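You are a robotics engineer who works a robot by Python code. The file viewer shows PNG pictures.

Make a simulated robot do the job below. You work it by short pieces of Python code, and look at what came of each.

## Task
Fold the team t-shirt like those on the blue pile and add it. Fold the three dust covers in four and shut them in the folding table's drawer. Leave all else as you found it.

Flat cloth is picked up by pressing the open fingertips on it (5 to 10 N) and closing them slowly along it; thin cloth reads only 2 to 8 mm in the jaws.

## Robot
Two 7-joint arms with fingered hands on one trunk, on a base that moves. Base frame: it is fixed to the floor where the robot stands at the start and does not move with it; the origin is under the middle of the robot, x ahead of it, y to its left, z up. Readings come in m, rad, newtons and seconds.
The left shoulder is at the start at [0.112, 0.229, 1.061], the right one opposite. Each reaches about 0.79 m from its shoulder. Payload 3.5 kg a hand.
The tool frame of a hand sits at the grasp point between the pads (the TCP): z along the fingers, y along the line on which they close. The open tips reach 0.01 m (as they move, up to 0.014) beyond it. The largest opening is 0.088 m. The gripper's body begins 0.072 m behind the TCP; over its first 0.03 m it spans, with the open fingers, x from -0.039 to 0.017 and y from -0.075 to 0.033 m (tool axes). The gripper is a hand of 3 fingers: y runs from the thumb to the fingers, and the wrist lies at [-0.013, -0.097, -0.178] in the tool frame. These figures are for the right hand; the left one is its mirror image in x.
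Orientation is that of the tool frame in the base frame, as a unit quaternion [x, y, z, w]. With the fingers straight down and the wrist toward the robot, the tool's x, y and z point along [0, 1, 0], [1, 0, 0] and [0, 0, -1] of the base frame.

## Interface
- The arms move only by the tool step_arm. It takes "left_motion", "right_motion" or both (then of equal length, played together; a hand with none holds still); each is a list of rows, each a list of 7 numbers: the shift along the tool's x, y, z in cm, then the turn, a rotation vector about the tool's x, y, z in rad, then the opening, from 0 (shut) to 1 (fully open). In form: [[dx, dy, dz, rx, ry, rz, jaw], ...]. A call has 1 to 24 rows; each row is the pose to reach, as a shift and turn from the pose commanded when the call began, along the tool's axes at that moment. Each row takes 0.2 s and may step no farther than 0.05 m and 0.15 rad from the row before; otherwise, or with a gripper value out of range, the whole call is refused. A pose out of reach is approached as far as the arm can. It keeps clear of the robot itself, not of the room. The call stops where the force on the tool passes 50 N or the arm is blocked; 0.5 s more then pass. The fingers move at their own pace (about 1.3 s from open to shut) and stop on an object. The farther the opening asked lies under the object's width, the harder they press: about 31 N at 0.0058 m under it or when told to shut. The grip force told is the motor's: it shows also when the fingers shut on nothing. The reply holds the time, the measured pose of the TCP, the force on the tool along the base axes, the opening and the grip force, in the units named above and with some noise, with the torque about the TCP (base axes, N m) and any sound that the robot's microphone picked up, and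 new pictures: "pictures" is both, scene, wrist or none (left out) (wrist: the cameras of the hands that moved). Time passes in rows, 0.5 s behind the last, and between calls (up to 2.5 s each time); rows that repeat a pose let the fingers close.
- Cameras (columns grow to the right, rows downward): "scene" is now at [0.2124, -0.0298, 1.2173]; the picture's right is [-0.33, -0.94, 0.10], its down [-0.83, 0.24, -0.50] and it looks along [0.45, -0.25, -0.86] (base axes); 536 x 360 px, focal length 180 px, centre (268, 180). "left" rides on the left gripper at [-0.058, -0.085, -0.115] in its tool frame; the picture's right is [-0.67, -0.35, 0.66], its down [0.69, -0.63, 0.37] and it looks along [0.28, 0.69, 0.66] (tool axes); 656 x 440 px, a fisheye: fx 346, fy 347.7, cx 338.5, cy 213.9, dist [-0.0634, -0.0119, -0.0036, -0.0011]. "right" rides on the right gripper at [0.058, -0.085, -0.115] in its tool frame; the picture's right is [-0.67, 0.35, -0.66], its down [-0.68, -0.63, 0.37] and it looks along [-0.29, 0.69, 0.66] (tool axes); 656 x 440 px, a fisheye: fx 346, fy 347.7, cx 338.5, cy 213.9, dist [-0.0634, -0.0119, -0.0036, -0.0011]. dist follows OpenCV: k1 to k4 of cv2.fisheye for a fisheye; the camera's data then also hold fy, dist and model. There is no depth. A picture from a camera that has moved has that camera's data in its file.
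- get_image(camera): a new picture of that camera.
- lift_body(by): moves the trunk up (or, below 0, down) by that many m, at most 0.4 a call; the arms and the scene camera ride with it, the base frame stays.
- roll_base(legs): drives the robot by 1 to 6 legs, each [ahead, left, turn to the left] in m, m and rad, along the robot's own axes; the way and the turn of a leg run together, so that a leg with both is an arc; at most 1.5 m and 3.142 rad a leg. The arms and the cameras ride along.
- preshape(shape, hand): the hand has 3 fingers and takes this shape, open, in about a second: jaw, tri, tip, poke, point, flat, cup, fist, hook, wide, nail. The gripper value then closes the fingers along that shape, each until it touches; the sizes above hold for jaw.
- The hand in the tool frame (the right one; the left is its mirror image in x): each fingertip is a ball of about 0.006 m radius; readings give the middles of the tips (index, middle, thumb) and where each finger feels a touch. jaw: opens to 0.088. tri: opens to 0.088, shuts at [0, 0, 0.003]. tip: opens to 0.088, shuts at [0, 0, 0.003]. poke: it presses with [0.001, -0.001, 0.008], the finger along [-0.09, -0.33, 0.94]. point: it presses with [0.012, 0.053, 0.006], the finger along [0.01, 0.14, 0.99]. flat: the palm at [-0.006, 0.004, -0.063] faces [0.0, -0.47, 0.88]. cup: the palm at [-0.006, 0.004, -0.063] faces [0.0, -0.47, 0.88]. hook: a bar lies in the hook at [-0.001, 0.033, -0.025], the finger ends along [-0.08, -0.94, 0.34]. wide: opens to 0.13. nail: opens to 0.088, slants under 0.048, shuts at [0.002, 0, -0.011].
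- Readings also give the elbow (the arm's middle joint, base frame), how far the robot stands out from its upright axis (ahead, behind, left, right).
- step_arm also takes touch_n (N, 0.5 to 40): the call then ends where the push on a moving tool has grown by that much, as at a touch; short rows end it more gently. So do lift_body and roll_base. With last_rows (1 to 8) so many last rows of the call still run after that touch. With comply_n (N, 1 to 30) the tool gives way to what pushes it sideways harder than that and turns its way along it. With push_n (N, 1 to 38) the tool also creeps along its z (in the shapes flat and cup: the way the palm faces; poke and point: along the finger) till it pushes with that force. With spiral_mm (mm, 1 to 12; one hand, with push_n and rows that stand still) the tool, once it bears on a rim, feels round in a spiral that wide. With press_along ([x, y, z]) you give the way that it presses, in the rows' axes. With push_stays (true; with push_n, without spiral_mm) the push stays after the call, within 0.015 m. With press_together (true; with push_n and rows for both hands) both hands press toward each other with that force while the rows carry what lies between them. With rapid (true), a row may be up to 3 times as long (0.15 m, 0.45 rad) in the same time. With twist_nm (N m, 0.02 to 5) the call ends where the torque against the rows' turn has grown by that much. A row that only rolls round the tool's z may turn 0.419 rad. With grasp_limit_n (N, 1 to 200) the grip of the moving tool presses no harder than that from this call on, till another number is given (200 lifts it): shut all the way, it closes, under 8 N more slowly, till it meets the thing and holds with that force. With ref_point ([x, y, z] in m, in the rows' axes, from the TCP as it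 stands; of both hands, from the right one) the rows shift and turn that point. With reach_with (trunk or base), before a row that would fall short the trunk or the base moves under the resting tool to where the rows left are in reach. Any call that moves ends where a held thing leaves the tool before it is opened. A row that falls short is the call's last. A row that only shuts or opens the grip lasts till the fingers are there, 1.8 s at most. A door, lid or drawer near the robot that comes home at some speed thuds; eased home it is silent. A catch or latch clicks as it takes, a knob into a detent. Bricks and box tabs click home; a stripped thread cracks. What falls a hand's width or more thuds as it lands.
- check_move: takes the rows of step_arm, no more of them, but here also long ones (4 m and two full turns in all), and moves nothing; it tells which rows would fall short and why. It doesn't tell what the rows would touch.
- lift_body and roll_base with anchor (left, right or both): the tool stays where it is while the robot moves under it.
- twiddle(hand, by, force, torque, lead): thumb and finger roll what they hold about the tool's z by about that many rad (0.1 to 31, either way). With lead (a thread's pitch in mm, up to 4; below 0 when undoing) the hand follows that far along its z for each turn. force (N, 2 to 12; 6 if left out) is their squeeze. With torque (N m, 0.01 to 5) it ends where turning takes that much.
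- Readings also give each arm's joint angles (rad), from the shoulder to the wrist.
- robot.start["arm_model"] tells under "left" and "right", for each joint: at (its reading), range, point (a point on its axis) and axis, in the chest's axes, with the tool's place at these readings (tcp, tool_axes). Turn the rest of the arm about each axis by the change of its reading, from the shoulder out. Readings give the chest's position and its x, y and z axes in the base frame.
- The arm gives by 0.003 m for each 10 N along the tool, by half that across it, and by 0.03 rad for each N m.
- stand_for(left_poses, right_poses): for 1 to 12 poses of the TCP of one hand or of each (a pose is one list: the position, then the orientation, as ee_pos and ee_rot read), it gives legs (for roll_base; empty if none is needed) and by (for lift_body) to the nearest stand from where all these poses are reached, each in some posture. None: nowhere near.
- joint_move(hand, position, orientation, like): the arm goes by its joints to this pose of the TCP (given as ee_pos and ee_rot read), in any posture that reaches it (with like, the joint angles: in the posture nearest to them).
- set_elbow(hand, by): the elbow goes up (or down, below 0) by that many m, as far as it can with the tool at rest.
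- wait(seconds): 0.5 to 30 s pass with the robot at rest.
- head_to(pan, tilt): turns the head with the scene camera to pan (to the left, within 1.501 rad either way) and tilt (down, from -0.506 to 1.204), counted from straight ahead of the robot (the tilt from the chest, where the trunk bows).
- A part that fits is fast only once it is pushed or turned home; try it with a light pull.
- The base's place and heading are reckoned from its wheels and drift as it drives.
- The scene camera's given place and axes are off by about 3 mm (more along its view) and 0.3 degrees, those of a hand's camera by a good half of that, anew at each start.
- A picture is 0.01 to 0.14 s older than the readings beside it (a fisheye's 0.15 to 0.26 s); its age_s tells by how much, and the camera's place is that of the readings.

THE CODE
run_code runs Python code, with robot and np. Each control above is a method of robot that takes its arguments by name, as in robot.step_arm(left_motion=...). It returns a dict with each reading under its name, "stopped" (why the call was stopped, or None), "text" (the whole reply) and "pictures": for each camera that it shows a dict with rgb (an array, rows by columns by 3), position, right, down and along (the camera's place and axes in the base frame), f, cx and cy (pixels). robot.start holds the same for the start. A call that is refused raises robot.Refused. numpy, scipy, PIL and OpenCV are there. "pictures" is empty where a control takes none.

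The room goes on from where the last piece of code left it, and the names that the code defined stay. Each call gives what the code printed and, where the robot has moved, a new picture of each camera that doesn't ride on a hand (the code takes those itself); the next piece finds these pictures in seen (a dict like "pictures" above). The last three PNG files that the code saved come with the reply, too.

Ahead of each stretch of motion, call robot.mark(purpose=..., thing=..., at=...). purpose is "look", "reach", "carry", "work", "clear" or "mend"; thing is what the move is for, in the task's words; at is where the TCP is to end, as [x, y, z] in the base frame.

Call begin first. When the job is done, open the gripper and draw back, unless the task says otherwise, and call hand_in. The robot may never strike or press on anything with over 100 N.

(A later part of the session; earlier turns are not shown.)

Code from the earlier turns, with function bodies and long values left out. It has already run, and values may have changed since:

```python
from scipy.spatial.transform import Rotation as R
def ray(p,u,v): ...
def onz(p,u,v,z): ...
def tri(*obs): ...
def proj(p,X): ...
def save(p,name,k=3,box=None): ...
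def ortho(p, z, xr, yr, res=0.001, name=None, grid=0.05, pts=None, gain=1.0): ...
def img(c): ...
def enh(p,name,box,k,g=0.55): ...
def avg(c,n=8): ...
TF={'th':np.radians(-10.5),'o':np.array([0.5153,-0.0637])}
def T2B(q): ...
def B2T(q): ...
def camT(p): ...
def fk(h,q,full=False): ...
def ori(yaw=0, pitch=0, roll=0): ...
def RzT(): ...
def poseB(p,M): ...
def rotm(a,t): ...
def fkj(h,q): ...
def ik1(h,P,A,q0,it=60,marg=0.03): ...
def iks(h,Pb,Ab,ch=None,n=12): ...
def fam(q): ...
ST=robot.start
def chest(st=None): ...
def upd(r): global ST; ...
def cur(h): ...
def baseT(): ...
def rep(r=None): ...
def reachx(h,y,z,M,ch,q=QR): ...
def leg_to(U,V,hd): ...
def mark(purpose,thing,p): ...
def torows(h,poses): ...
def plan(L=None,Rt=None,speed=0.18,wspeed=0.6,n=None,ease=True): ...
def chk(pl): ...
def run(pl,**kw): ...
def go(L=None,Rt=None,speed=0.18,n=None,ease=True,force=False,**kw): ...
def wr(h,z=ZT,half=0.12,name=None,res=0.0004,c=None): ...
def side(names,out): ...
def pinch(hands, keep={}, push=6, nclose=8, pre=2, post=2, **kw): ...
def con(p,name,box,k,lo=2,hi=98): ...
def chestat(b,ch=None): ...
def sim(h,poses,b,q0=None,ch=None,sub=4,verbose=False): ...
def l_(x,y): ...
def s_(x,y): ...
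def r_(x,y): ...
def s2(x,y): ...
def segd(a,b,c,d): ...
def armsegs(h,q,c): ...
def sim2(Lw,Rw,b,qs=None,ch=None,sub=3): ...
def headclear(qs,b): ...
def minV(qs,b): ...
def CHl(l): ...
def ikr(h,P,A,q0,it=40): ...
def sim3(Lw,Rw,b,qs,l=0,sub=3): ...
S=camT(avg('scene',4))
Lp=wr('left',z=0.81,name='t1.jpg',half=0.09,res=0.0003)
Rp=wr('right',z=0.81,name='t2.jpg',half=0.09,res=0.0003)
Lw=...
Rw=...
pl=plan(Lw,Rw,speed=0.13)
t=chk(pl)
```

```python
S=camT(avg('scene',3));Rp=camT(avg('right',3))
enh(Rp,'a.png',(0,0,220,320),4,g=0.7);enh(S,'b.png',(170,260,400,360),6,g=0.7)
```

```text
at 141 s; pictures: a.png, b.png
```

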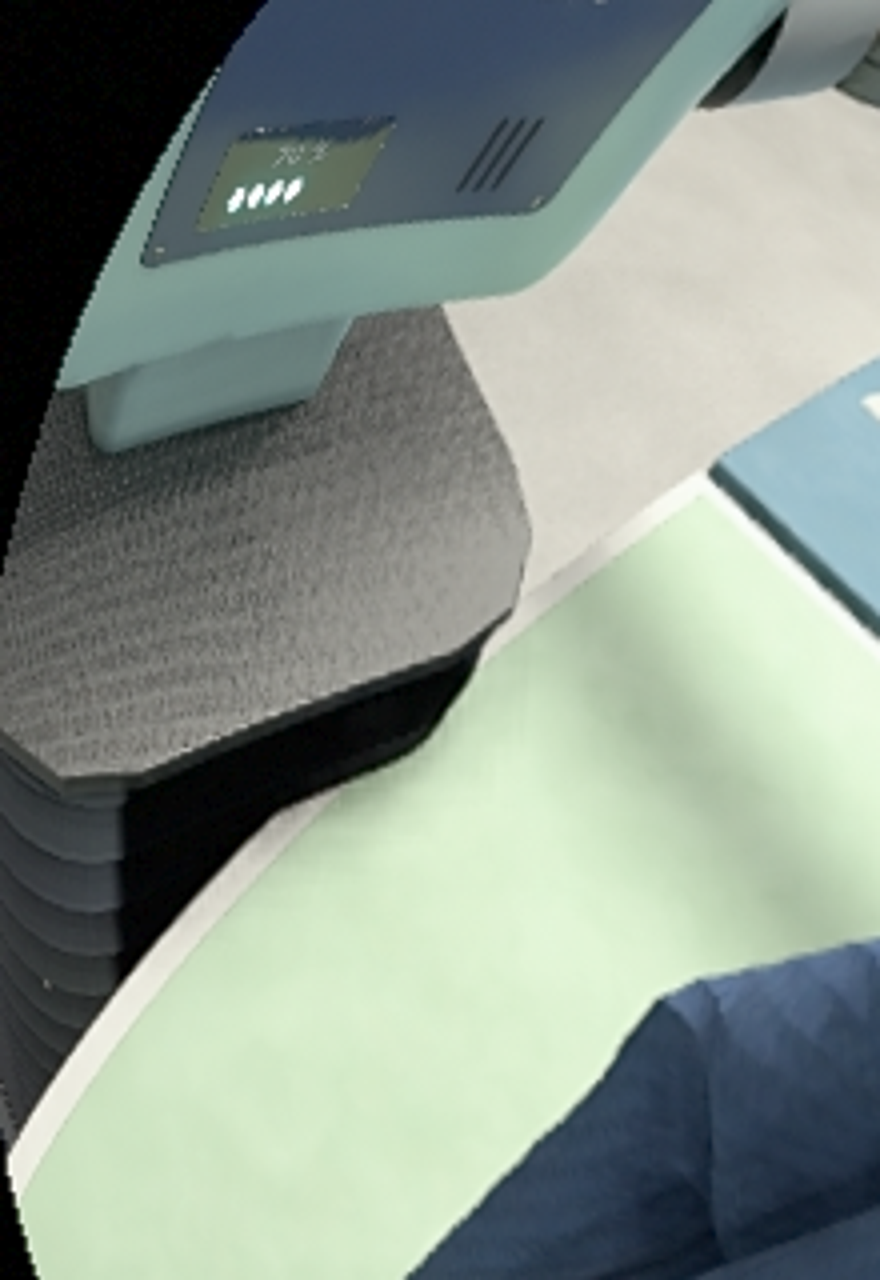

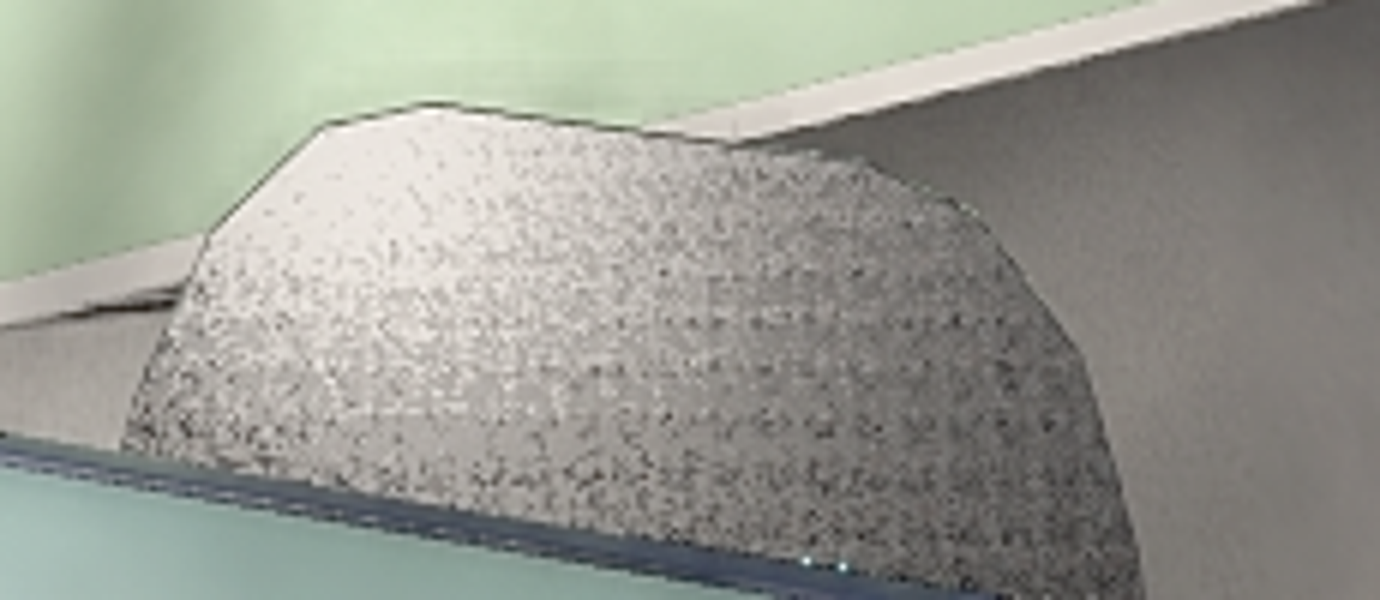

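```python
b=baseT();Rz=R.from_euler('z',-b[2],degrees=True).as_matrix()
for nm,a,c in(('FL',(430,102),(455,648)),('FR',(860,160),(135,775)),('FL2',(325,125),(512,605)),('FR2',(975,215),(62,778)),('L3',(210,232),(531,535))):
    x,e=tri((S,170+a[0]/6,260+a[1]/6),(Rp,c[0]/4,c[1]/4));print(nm,x.round(3),e,'robot',(Rz@(x-[b[0],b[1],0])).round(3))
for a in((290,805),(425,742),(480,660)):
    x=onz(Rp,a[0]/4,a[1]/4,0.801);print(x.round(3),(Rz@(x-[b[0],b[1],0])).round(3))
print(ST['stands out'],ST['text'][-300:])
```

```text
FL [0.018 0.463 0.893] [0.0002, 0.0002] robot [0.189 0.079 0.893]
FR [-0.038  0.313  0.886] [0.0028, 0.0028] robot [ 0.188 -0.081  0.886]
FL2 [0.02  0.501 0.893] [0.0002, 0.0002] robot [0.178 0.116 0.893]
FR2 [-0.061  0.282  0.89 ] [0.0007, 0.0007] robot [ 0.177 -0.118  0.89 ]
L3 [-0.003  0.545  0.888] [0.0003, 0.0003] robot [0.141 0.149 0.888]
[-0.012  0.408  0.801] [0.179 0.017 0.801]
[0.013 0.488 0.801] [0.176 0.101 0.801]
[0.001 0.549 0.801] [0.144 0.154 0.801]
[0.683, 0.246, 0.345, 0.454] .0]
trunk travel left (down, up): [-0.224, 0.23]
robot x, y, heading: [0.4142, 0.4157, -0.53]
stands out: [0.683, 0.246, 0.345, 0.454]
chest position: [0.4287, 0.4043, 1.1449]
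chest axes: [[0.8532, -0.5006, -0.1465], [0.5061, 0.8625, 0.0004], [0.1262, -0.0745, 0.9892]]
head pan, tilt: [0.119, 0.819]
at 141 s; pictures: none, as the robot has not moved
```

```python
def legs_to(*ps):
    global ST
    keep=ST;out=[];ST=dict(ST)
    for p in ps:
        out.append(leg_to(*p));q=T2B([p[0],p[1],0]);ST['robot x, y, heading']=[q[0],q[1],np.radians(p[2])+TF['th']]
    ST=keep;return out
mark('carry','team t-shirt',[0.376,-0.35,1.212])
r=upd(robot.roll_base(legs=legs_to((-0.24,0.42,-20),(-0.243,-0.11,-20))));rep()
S=camT(img('scene'));save(S,'a.png',2.5);ortho(S,0.828,(0.0,0.75),(-0.75,0.3),res=0.001,name='b.png')
con(img('left'),'t3.jpg',(0,0,656,440),1.1);con(img('right'),'t4.jpg',(0,0,656,440),1.1);side(['t3.jpg','t4.jpg'],'c.png')
```

```text
t 145.4 stopped: None | base [ -0.239  -0.097 -20.497]
  left [ 0.3769 -0.3392  1.2133] yaw -84 z [ 0.42 -0.25 -0.87] F [-0.9, -0.2, -0.8] open 0.0017 grip 30.5 q [ 1.66  0.53 -0.59  1.2   1.52 -1.38  0.11] el [0.21 0.02 1.18]
  right [ 0.1685 -0.3457  1.2116] yaw 85 z [ 0.02  0.25 -0.97] F [1.1, 0.1, -0.9] open 0.0017 grip 31.2 q [ 1.58  0.9  -0.61  1.43  2.86 -1.94 -0.09] el [-0.05 -0.57  1.19]
at 148 s; pictures: scene, a.png, b.png, c.png
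```

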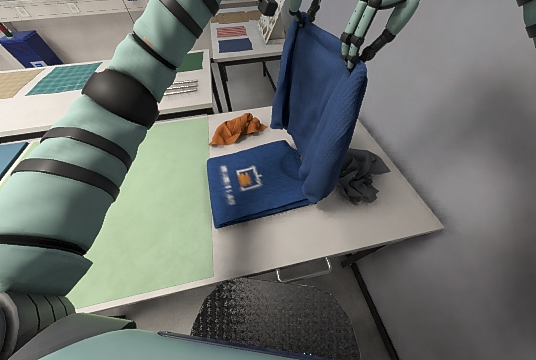

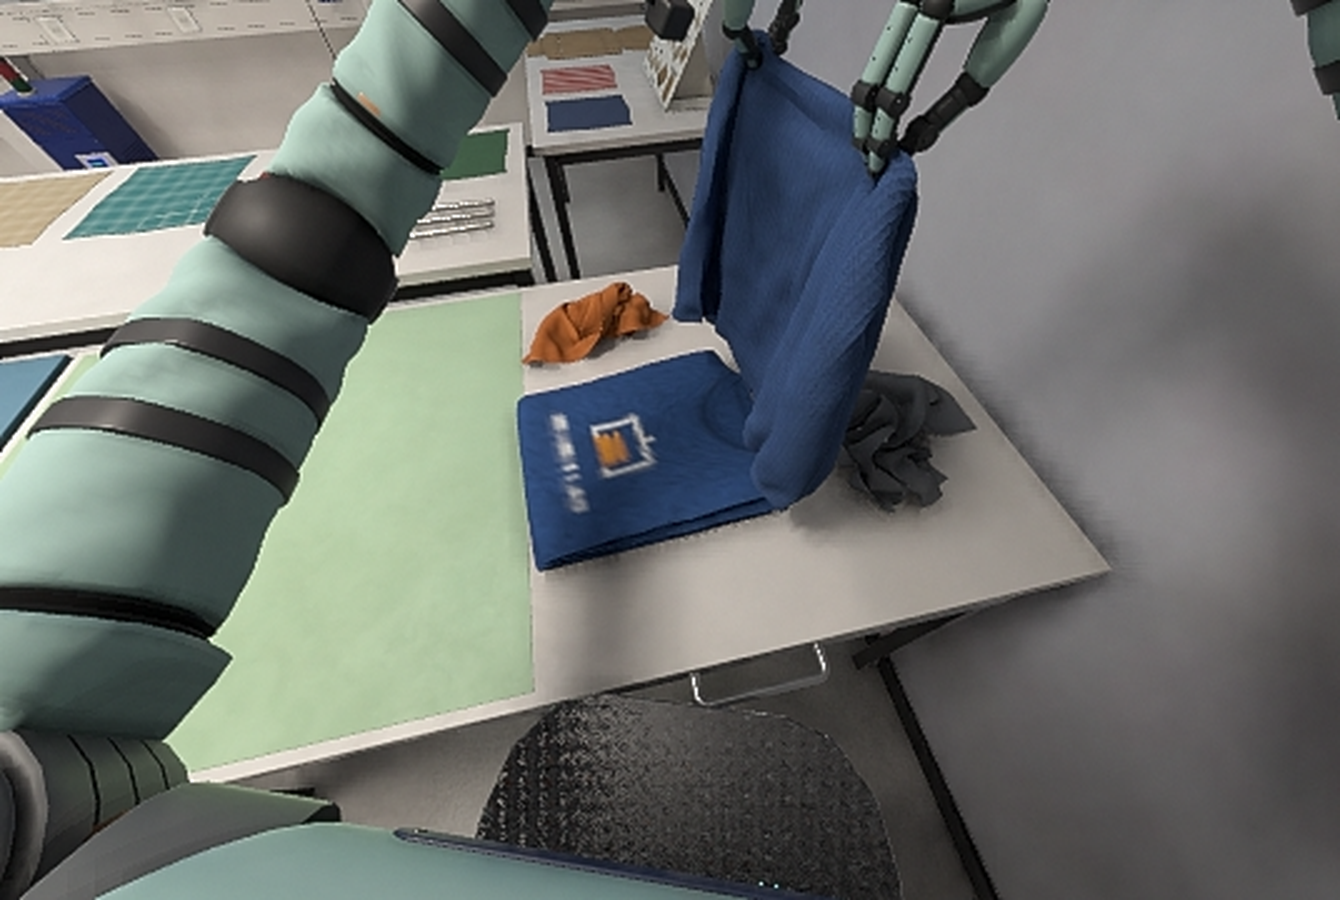

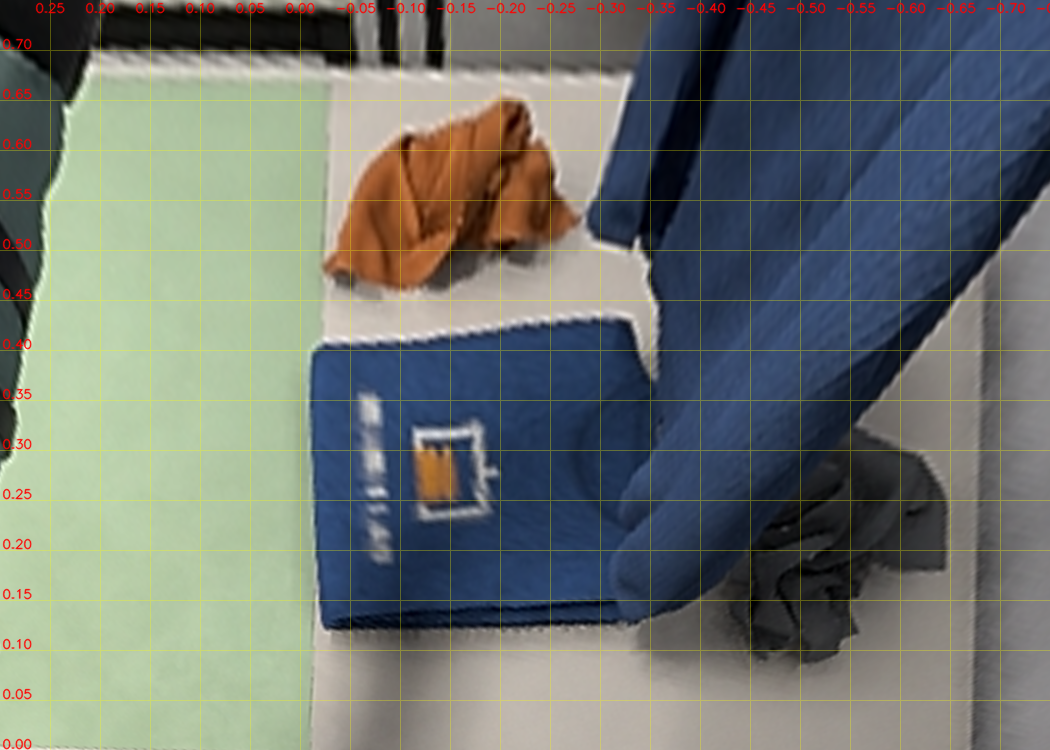

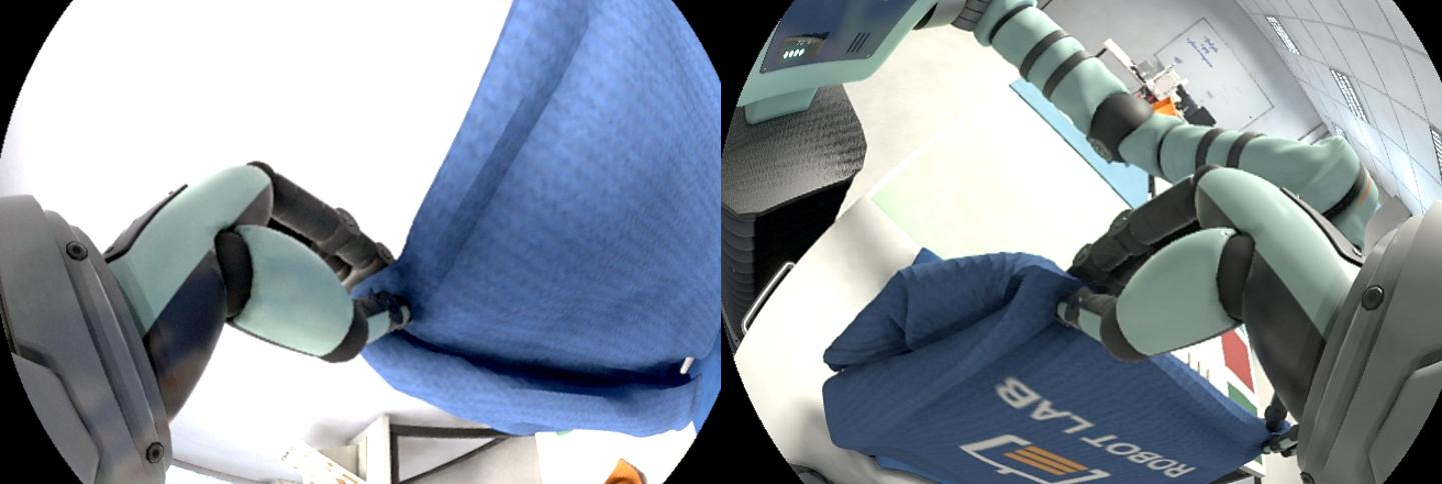

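```python
mark('carry','team t-shirt',[0.373,-0.04,0.865])
Lw=[([0.396,-0.372,1.205],ori(-78,20,22)),([0.396,-0.36,1.172],ori(-80,20,22)),([0.39,-0.272,1.085],ori(-84,20,18)),([0.382,-0.155,0.968],ori(-86,22,12)),([0.376,-0.075,0.893],ori(-86,25,8)),([0.374,-0.045,0.868],ori(-86,25,6))]
Rw=[([0.186,-0.383,1.205],ori(84,15)),([0.186,-0.372,1.172],ori(86,13)),([0.179,-0.285,1.085],ori(90,4)),([0.171,-0.168,0.968],ori(93,-12)),([0.165,-0.088,0.893],ori(94,-22)),([0.163,-0.058,0.868],ori(94,-25))]
pl=plan(Lw,Rw,speed=0.12);t=chk(pl);print(t)
if 'short' not in t:
    pl=plan(Lw[:3],Rw[:3],speed=0.11);r=run(pl);rep()
    S=camT(img('scene'));save(S,'a.png',5,(170,20,420,260))
    con(img('left'),'t3.jpg',(0,0,656,440),1.1);con(img('right'),'t4.jpg',(0,0,656,440),1.1);side(['t3.jpg','t4.jpg'],'c.png')
```

```text
every row is in reach
t 151.1 stopped: None | base [ -0.239  -0.097 -20.497]
  left [ 0.3897 -0.2701  1.0832] yaw -90 z [ 0.32 -0.31 -0.89] F [-0.9, -0.3, -0.7] open 0.0017 grip 31.0 q [ 1.28  0.65 -0.52  1.42  1.62 -1.26 -0.15] el [0.21 0.1  1.08]
  right [ 0.1789 -0.2843  1.0856] yaw 90 z [-0.    0.07 -1.  ] F [1.4, -0.1, -0.6] open 0.0016 grip 31.2 q [ 1.36  0.62 -0.56  1.58  2.51 -2.02 -0.01] el [-0.02 -0.52  1.1 ]
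  >> left joints allow a turn about the tool's z of: [1.222, -2.793]
  >> right joints allow a turn about the tool's z of: [3.142, -0.349]
at 151 s; pictures: scene, a.png, c.png
```

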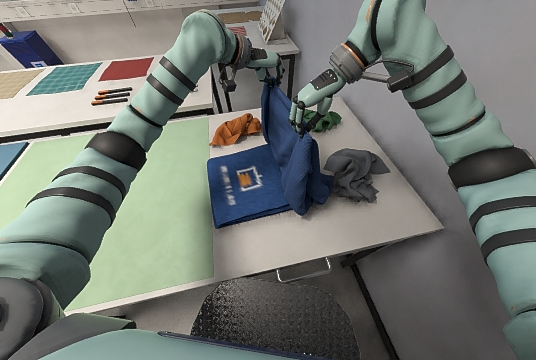

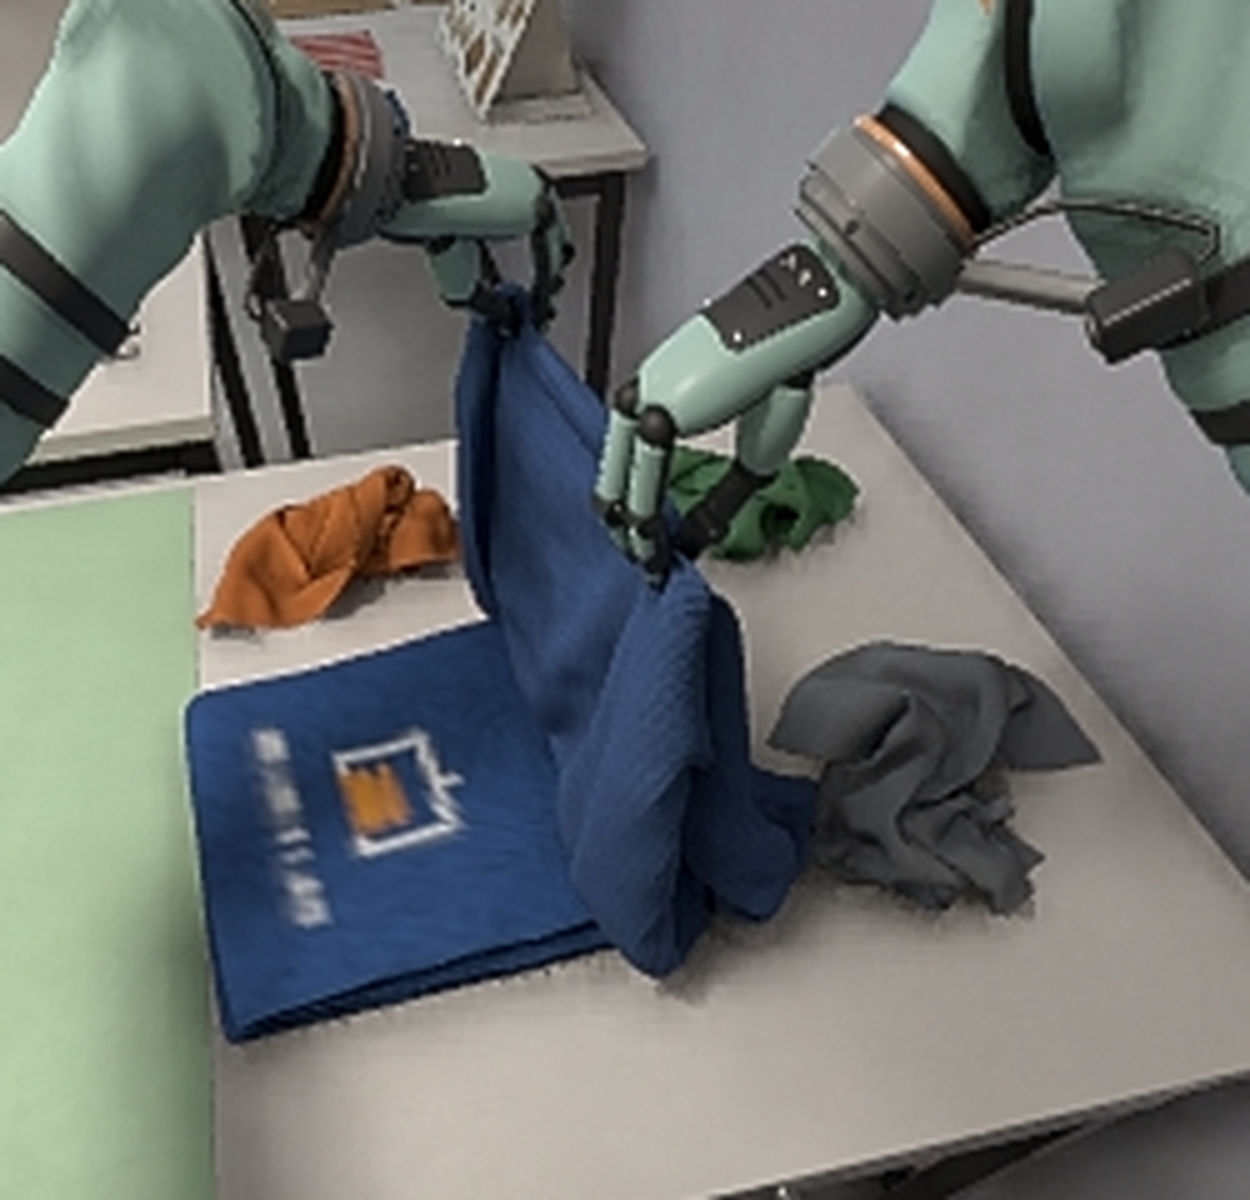

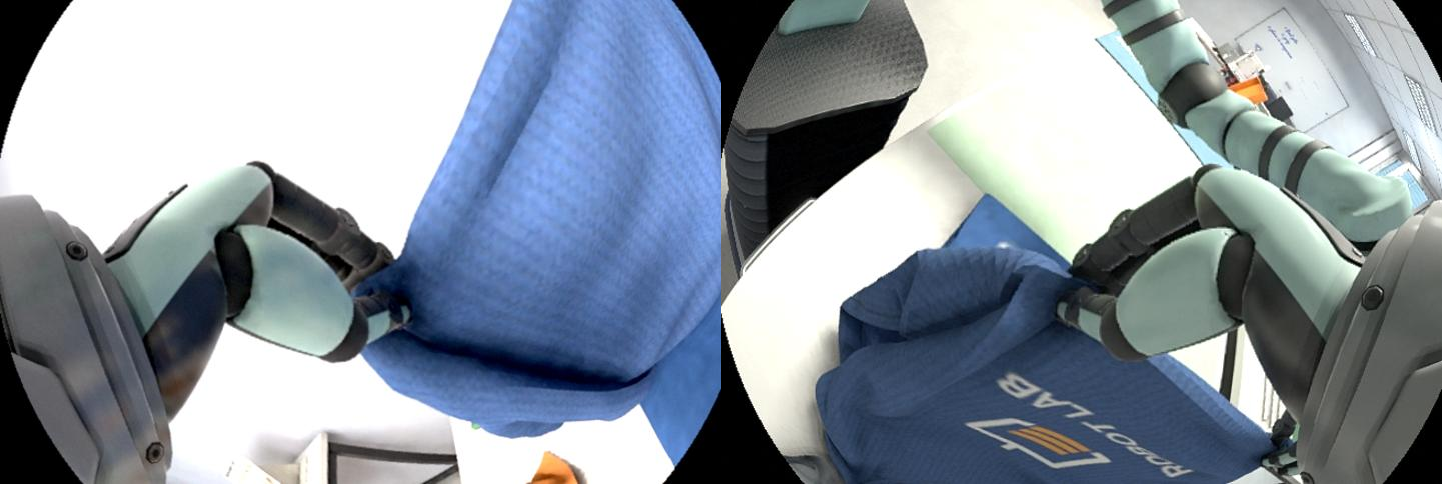

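```python
pl=plan(Lw[3:],Rw[3:],speed=0.11);print(chk(pl));r=run(pl);rep()
S=camT(avg('scene',3));con(S,'a.png',(170,90,420,260),5);ortho(S,0.84,(0.0,0.6),(-0.6,0.1),res=0.0007,name='b.png',gain=1.3)
con(img('left'),'t3.jpg',(0,0,656,440),1.1);con(img('right'),'t4.jpg',(0,0,656,440),1.1);side(['t3.jpg','t4.jpg'],'c.png')
```

```text
every row is in reach
t 155.8 stopped: None | base [ -0.239  -0.097 -20.497]
  left [ 0.3729 -0.044   0.8688] yaw -89 z [ 0.13 -0.41 -0.9 ] F [-0.4, -0.6, 1.1] open 0.0019 grip 31.7 q [ 0.55  0.84 -0.19  1.45  2.12 -1.26 -0.83] el [0.11 0.25 0.97]
  right [ 0.1652 -0.058   0.8679] yaw 94 z [ 0.03 -0.42 -0.91] F [0.5, -0.3, -0.9] open 0.0012 grip 30.9 q [ 1.44 -0.07 -1.13  1.24  1.8  -1.79  0.07] el [ 0.03 -0.32  1.06]
  >> left joints allow a turn about the tool's z of: [3.316, -2.443]
  >> right joints allow a turn about the tool's z of: [1.745, -0.524]
at 156 s; pictures: scene, a.png, b.png, c.png
```

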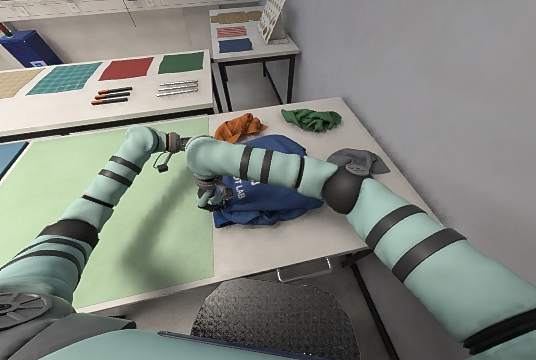

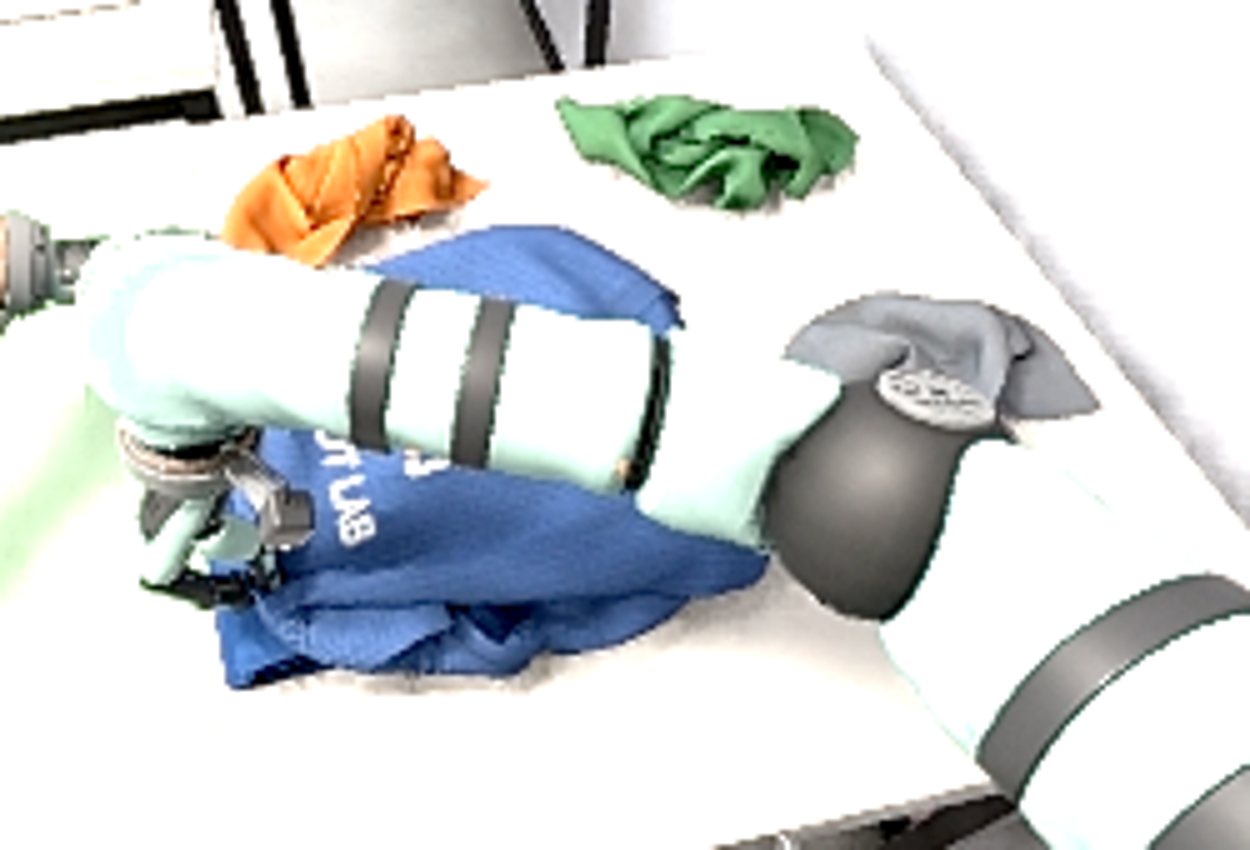

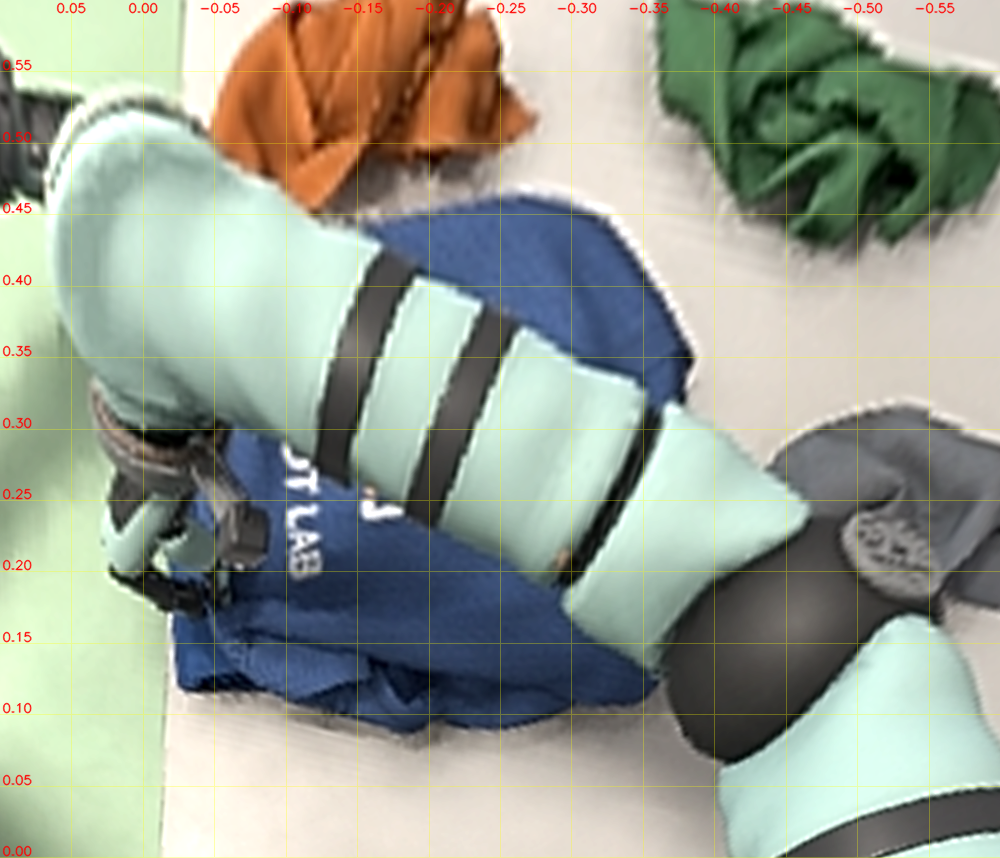

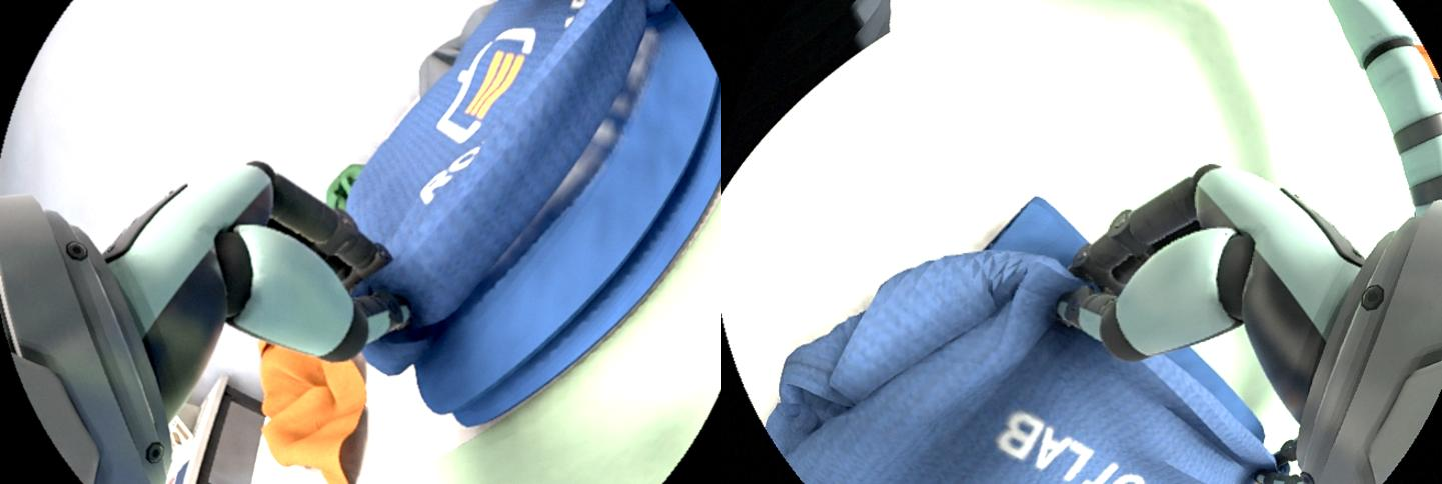

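```python
mark('carry','team t-shirt',[0.375,-0.022,0.86])
r=go([([0.376,-0.024,0.860],)],[([0.168,-0.034,0.860],)],n=3,ease=False)
mark('clear','team t-shirt',[0.40,0.12,1.02])
r=go([([0.376,-0.018,0.861],None,0.4)],[([0.168,-0.03,0.861],None,0.4)],n=3,ease=False)
r=go([([0.376,0.0,0.895],ori(-84,18,6),0.5),([0.37,0.10,1.02],ori(-70,10,5),0.6)],[([0.166,-0.015,0.895],ori(90,-20),0.5),([0.09,-0.20,1.03],ori(40,0),0.6)],speed=0.18);rep()
S=camT(avg('scene',4));con(S,'a.png',(170,90,420,260),5);ortho(S,0.84,(0.0,0.6),(-0.6,0.1),res=0.0007,name='b.png',gain=1.3)
Lp=camT(avg('left',3));Rp=camT(avg('right',3))
con(Lp,'t3.jpg',(0,0,656,440),1.1);con(Rp,'t4.jpg',(0,0,656,440),1.1);side(['t3.jpg','t4.jpg'],'c.png')
```

```text
t 162.0 stopped: None | base [ -0.239  -0.097 -20.497]
  left [0.37   0.0989 1.0213] yaw -71 z [ 0.14 -0.14 -0.98] F [0.3, 0.0, 0.4] open 0.0511 grip 0.0 q [ 0.44  1.42 -0.02  1.67  2.27 -1.34 -0.32] el [0.08 0.35 1.11]
  right [ 0.0884 -0.1999  1.0303] yaw 40 z [ 0.  0. -1.] F [0.7, -0.2, -0.4] open 0.0514 grip 0.0 q [ 1.83  0.92 -1.32  2.35  1.61 -1.18  1.26] el [-0.04 -0.55  1.24]
  >> left joints allow a turn about the tool's z of: [1.047, -2.269]
  >> right joints allow a turn about the tool's z of: [1.92, -1.745]
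at 162 s; pictures: scene, a.png, b.png, c.png
```

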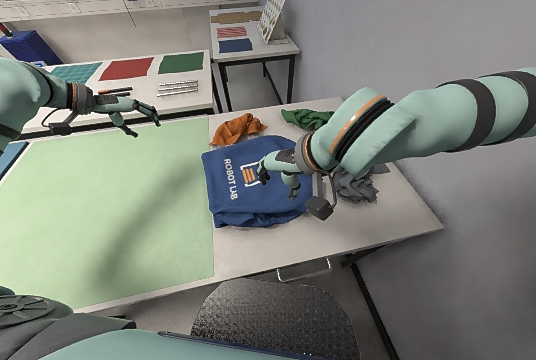

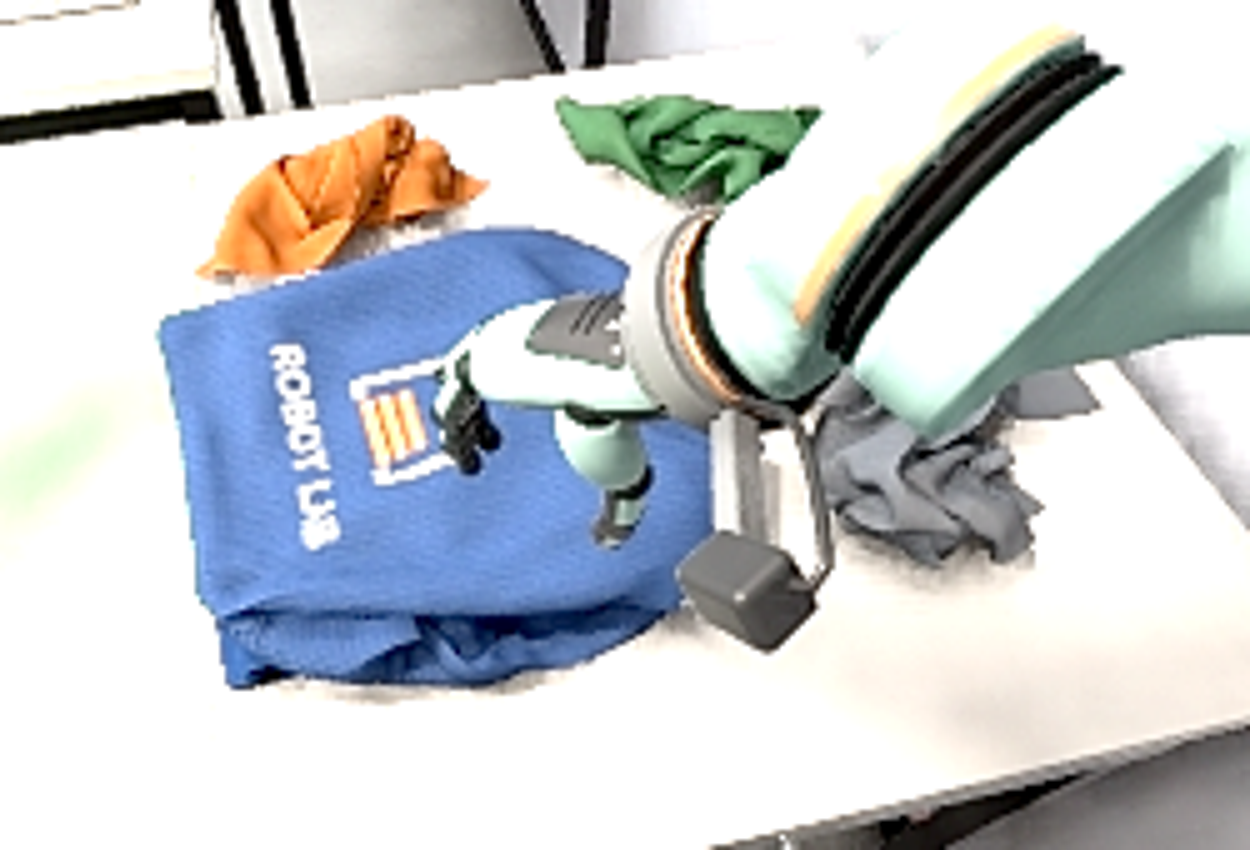

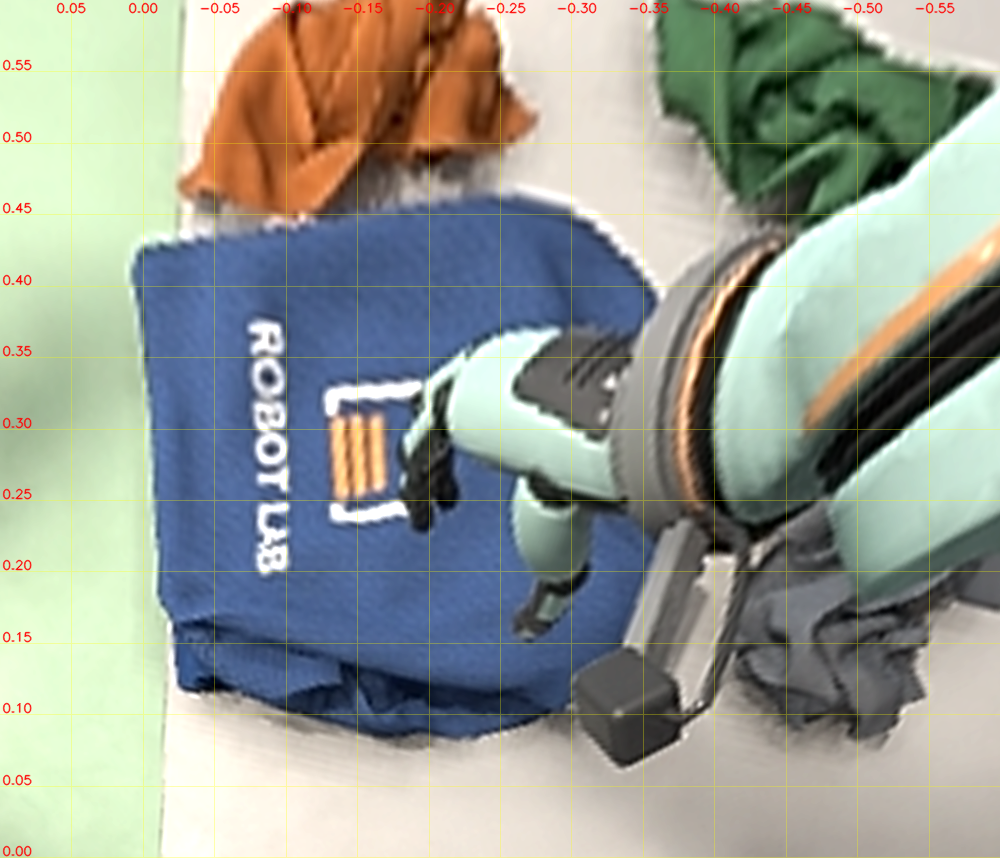

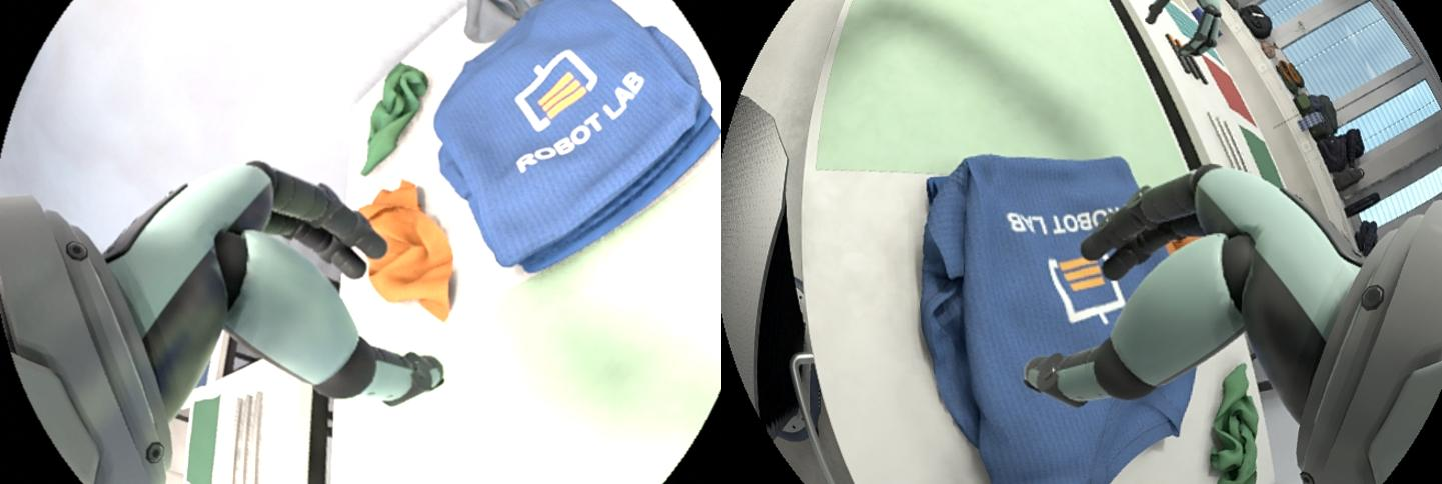

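```python
con(Lp,'a.png',(380,0,656,270),4.5);con(Rp,'b.png',(150,120,470,440),3.8)
for z in (0.85,):
    ortho(Rp,z,(0.03,0.53),(-0.47,0.07),res=0.0008,name='t1.jpg',gain=1.4);ortho(Lp,z,(0.03,0.53),(-0.47,0.07),res=0.0008,name='t2.jpg',gain=1.4)
side(['t1.jpg','t2.jpg'],'c.png')
# heights by photo-consistency of the logo
def best_z(p1,p2,c,half=0.035,zs=np.arange(0.80,0.92,0.002)):
    sc=[]
    for z in zs:
        a=ortho(p1,z,(c[0]-half,c[0]+half),(c[1]-half,c[1]+half),res=0.002,grid=0).astype(float).mean(2);b=ortho(p2,z,(c[0]-half,c[0]+half),(c[1]-half,c[1]+half),res=0.002,grid=0).astype(float).mean(2)
        a-=a.mean();b-=b.mean();sc.append((a*b).sum()/np.sqrt((a*a).sum()*(b*b).sum()+1e-9))
    i=int(np.argmax(sc));return round(float(zs[i]),3),round(float(sc[i]),2)
for c in((0.22,-0.09),(0.28,-0.09),(0.33,-0.08),(0.25,-0.15),(0.31,-0.15)):print(c,best_z(S,Lp,c),best_z(Rp,Lp,c))
```

```text
(0.22, -0.09) (0.854, 0.48) (0.854, 0.41)
(0.28, -0.09) (0.852, 0.58) (0.85, 0.5)
(0.33, -0.08) (0.858, 0.35) (0.866, 0.24)
(0.25, -0.15) (0.864, 0.48) (0.862, 0.35)
(0.31, -0.15) (0.858, 0.73) (0.842, 0.25)
at 162 s; pictures: a.png, b.png, c.png
```

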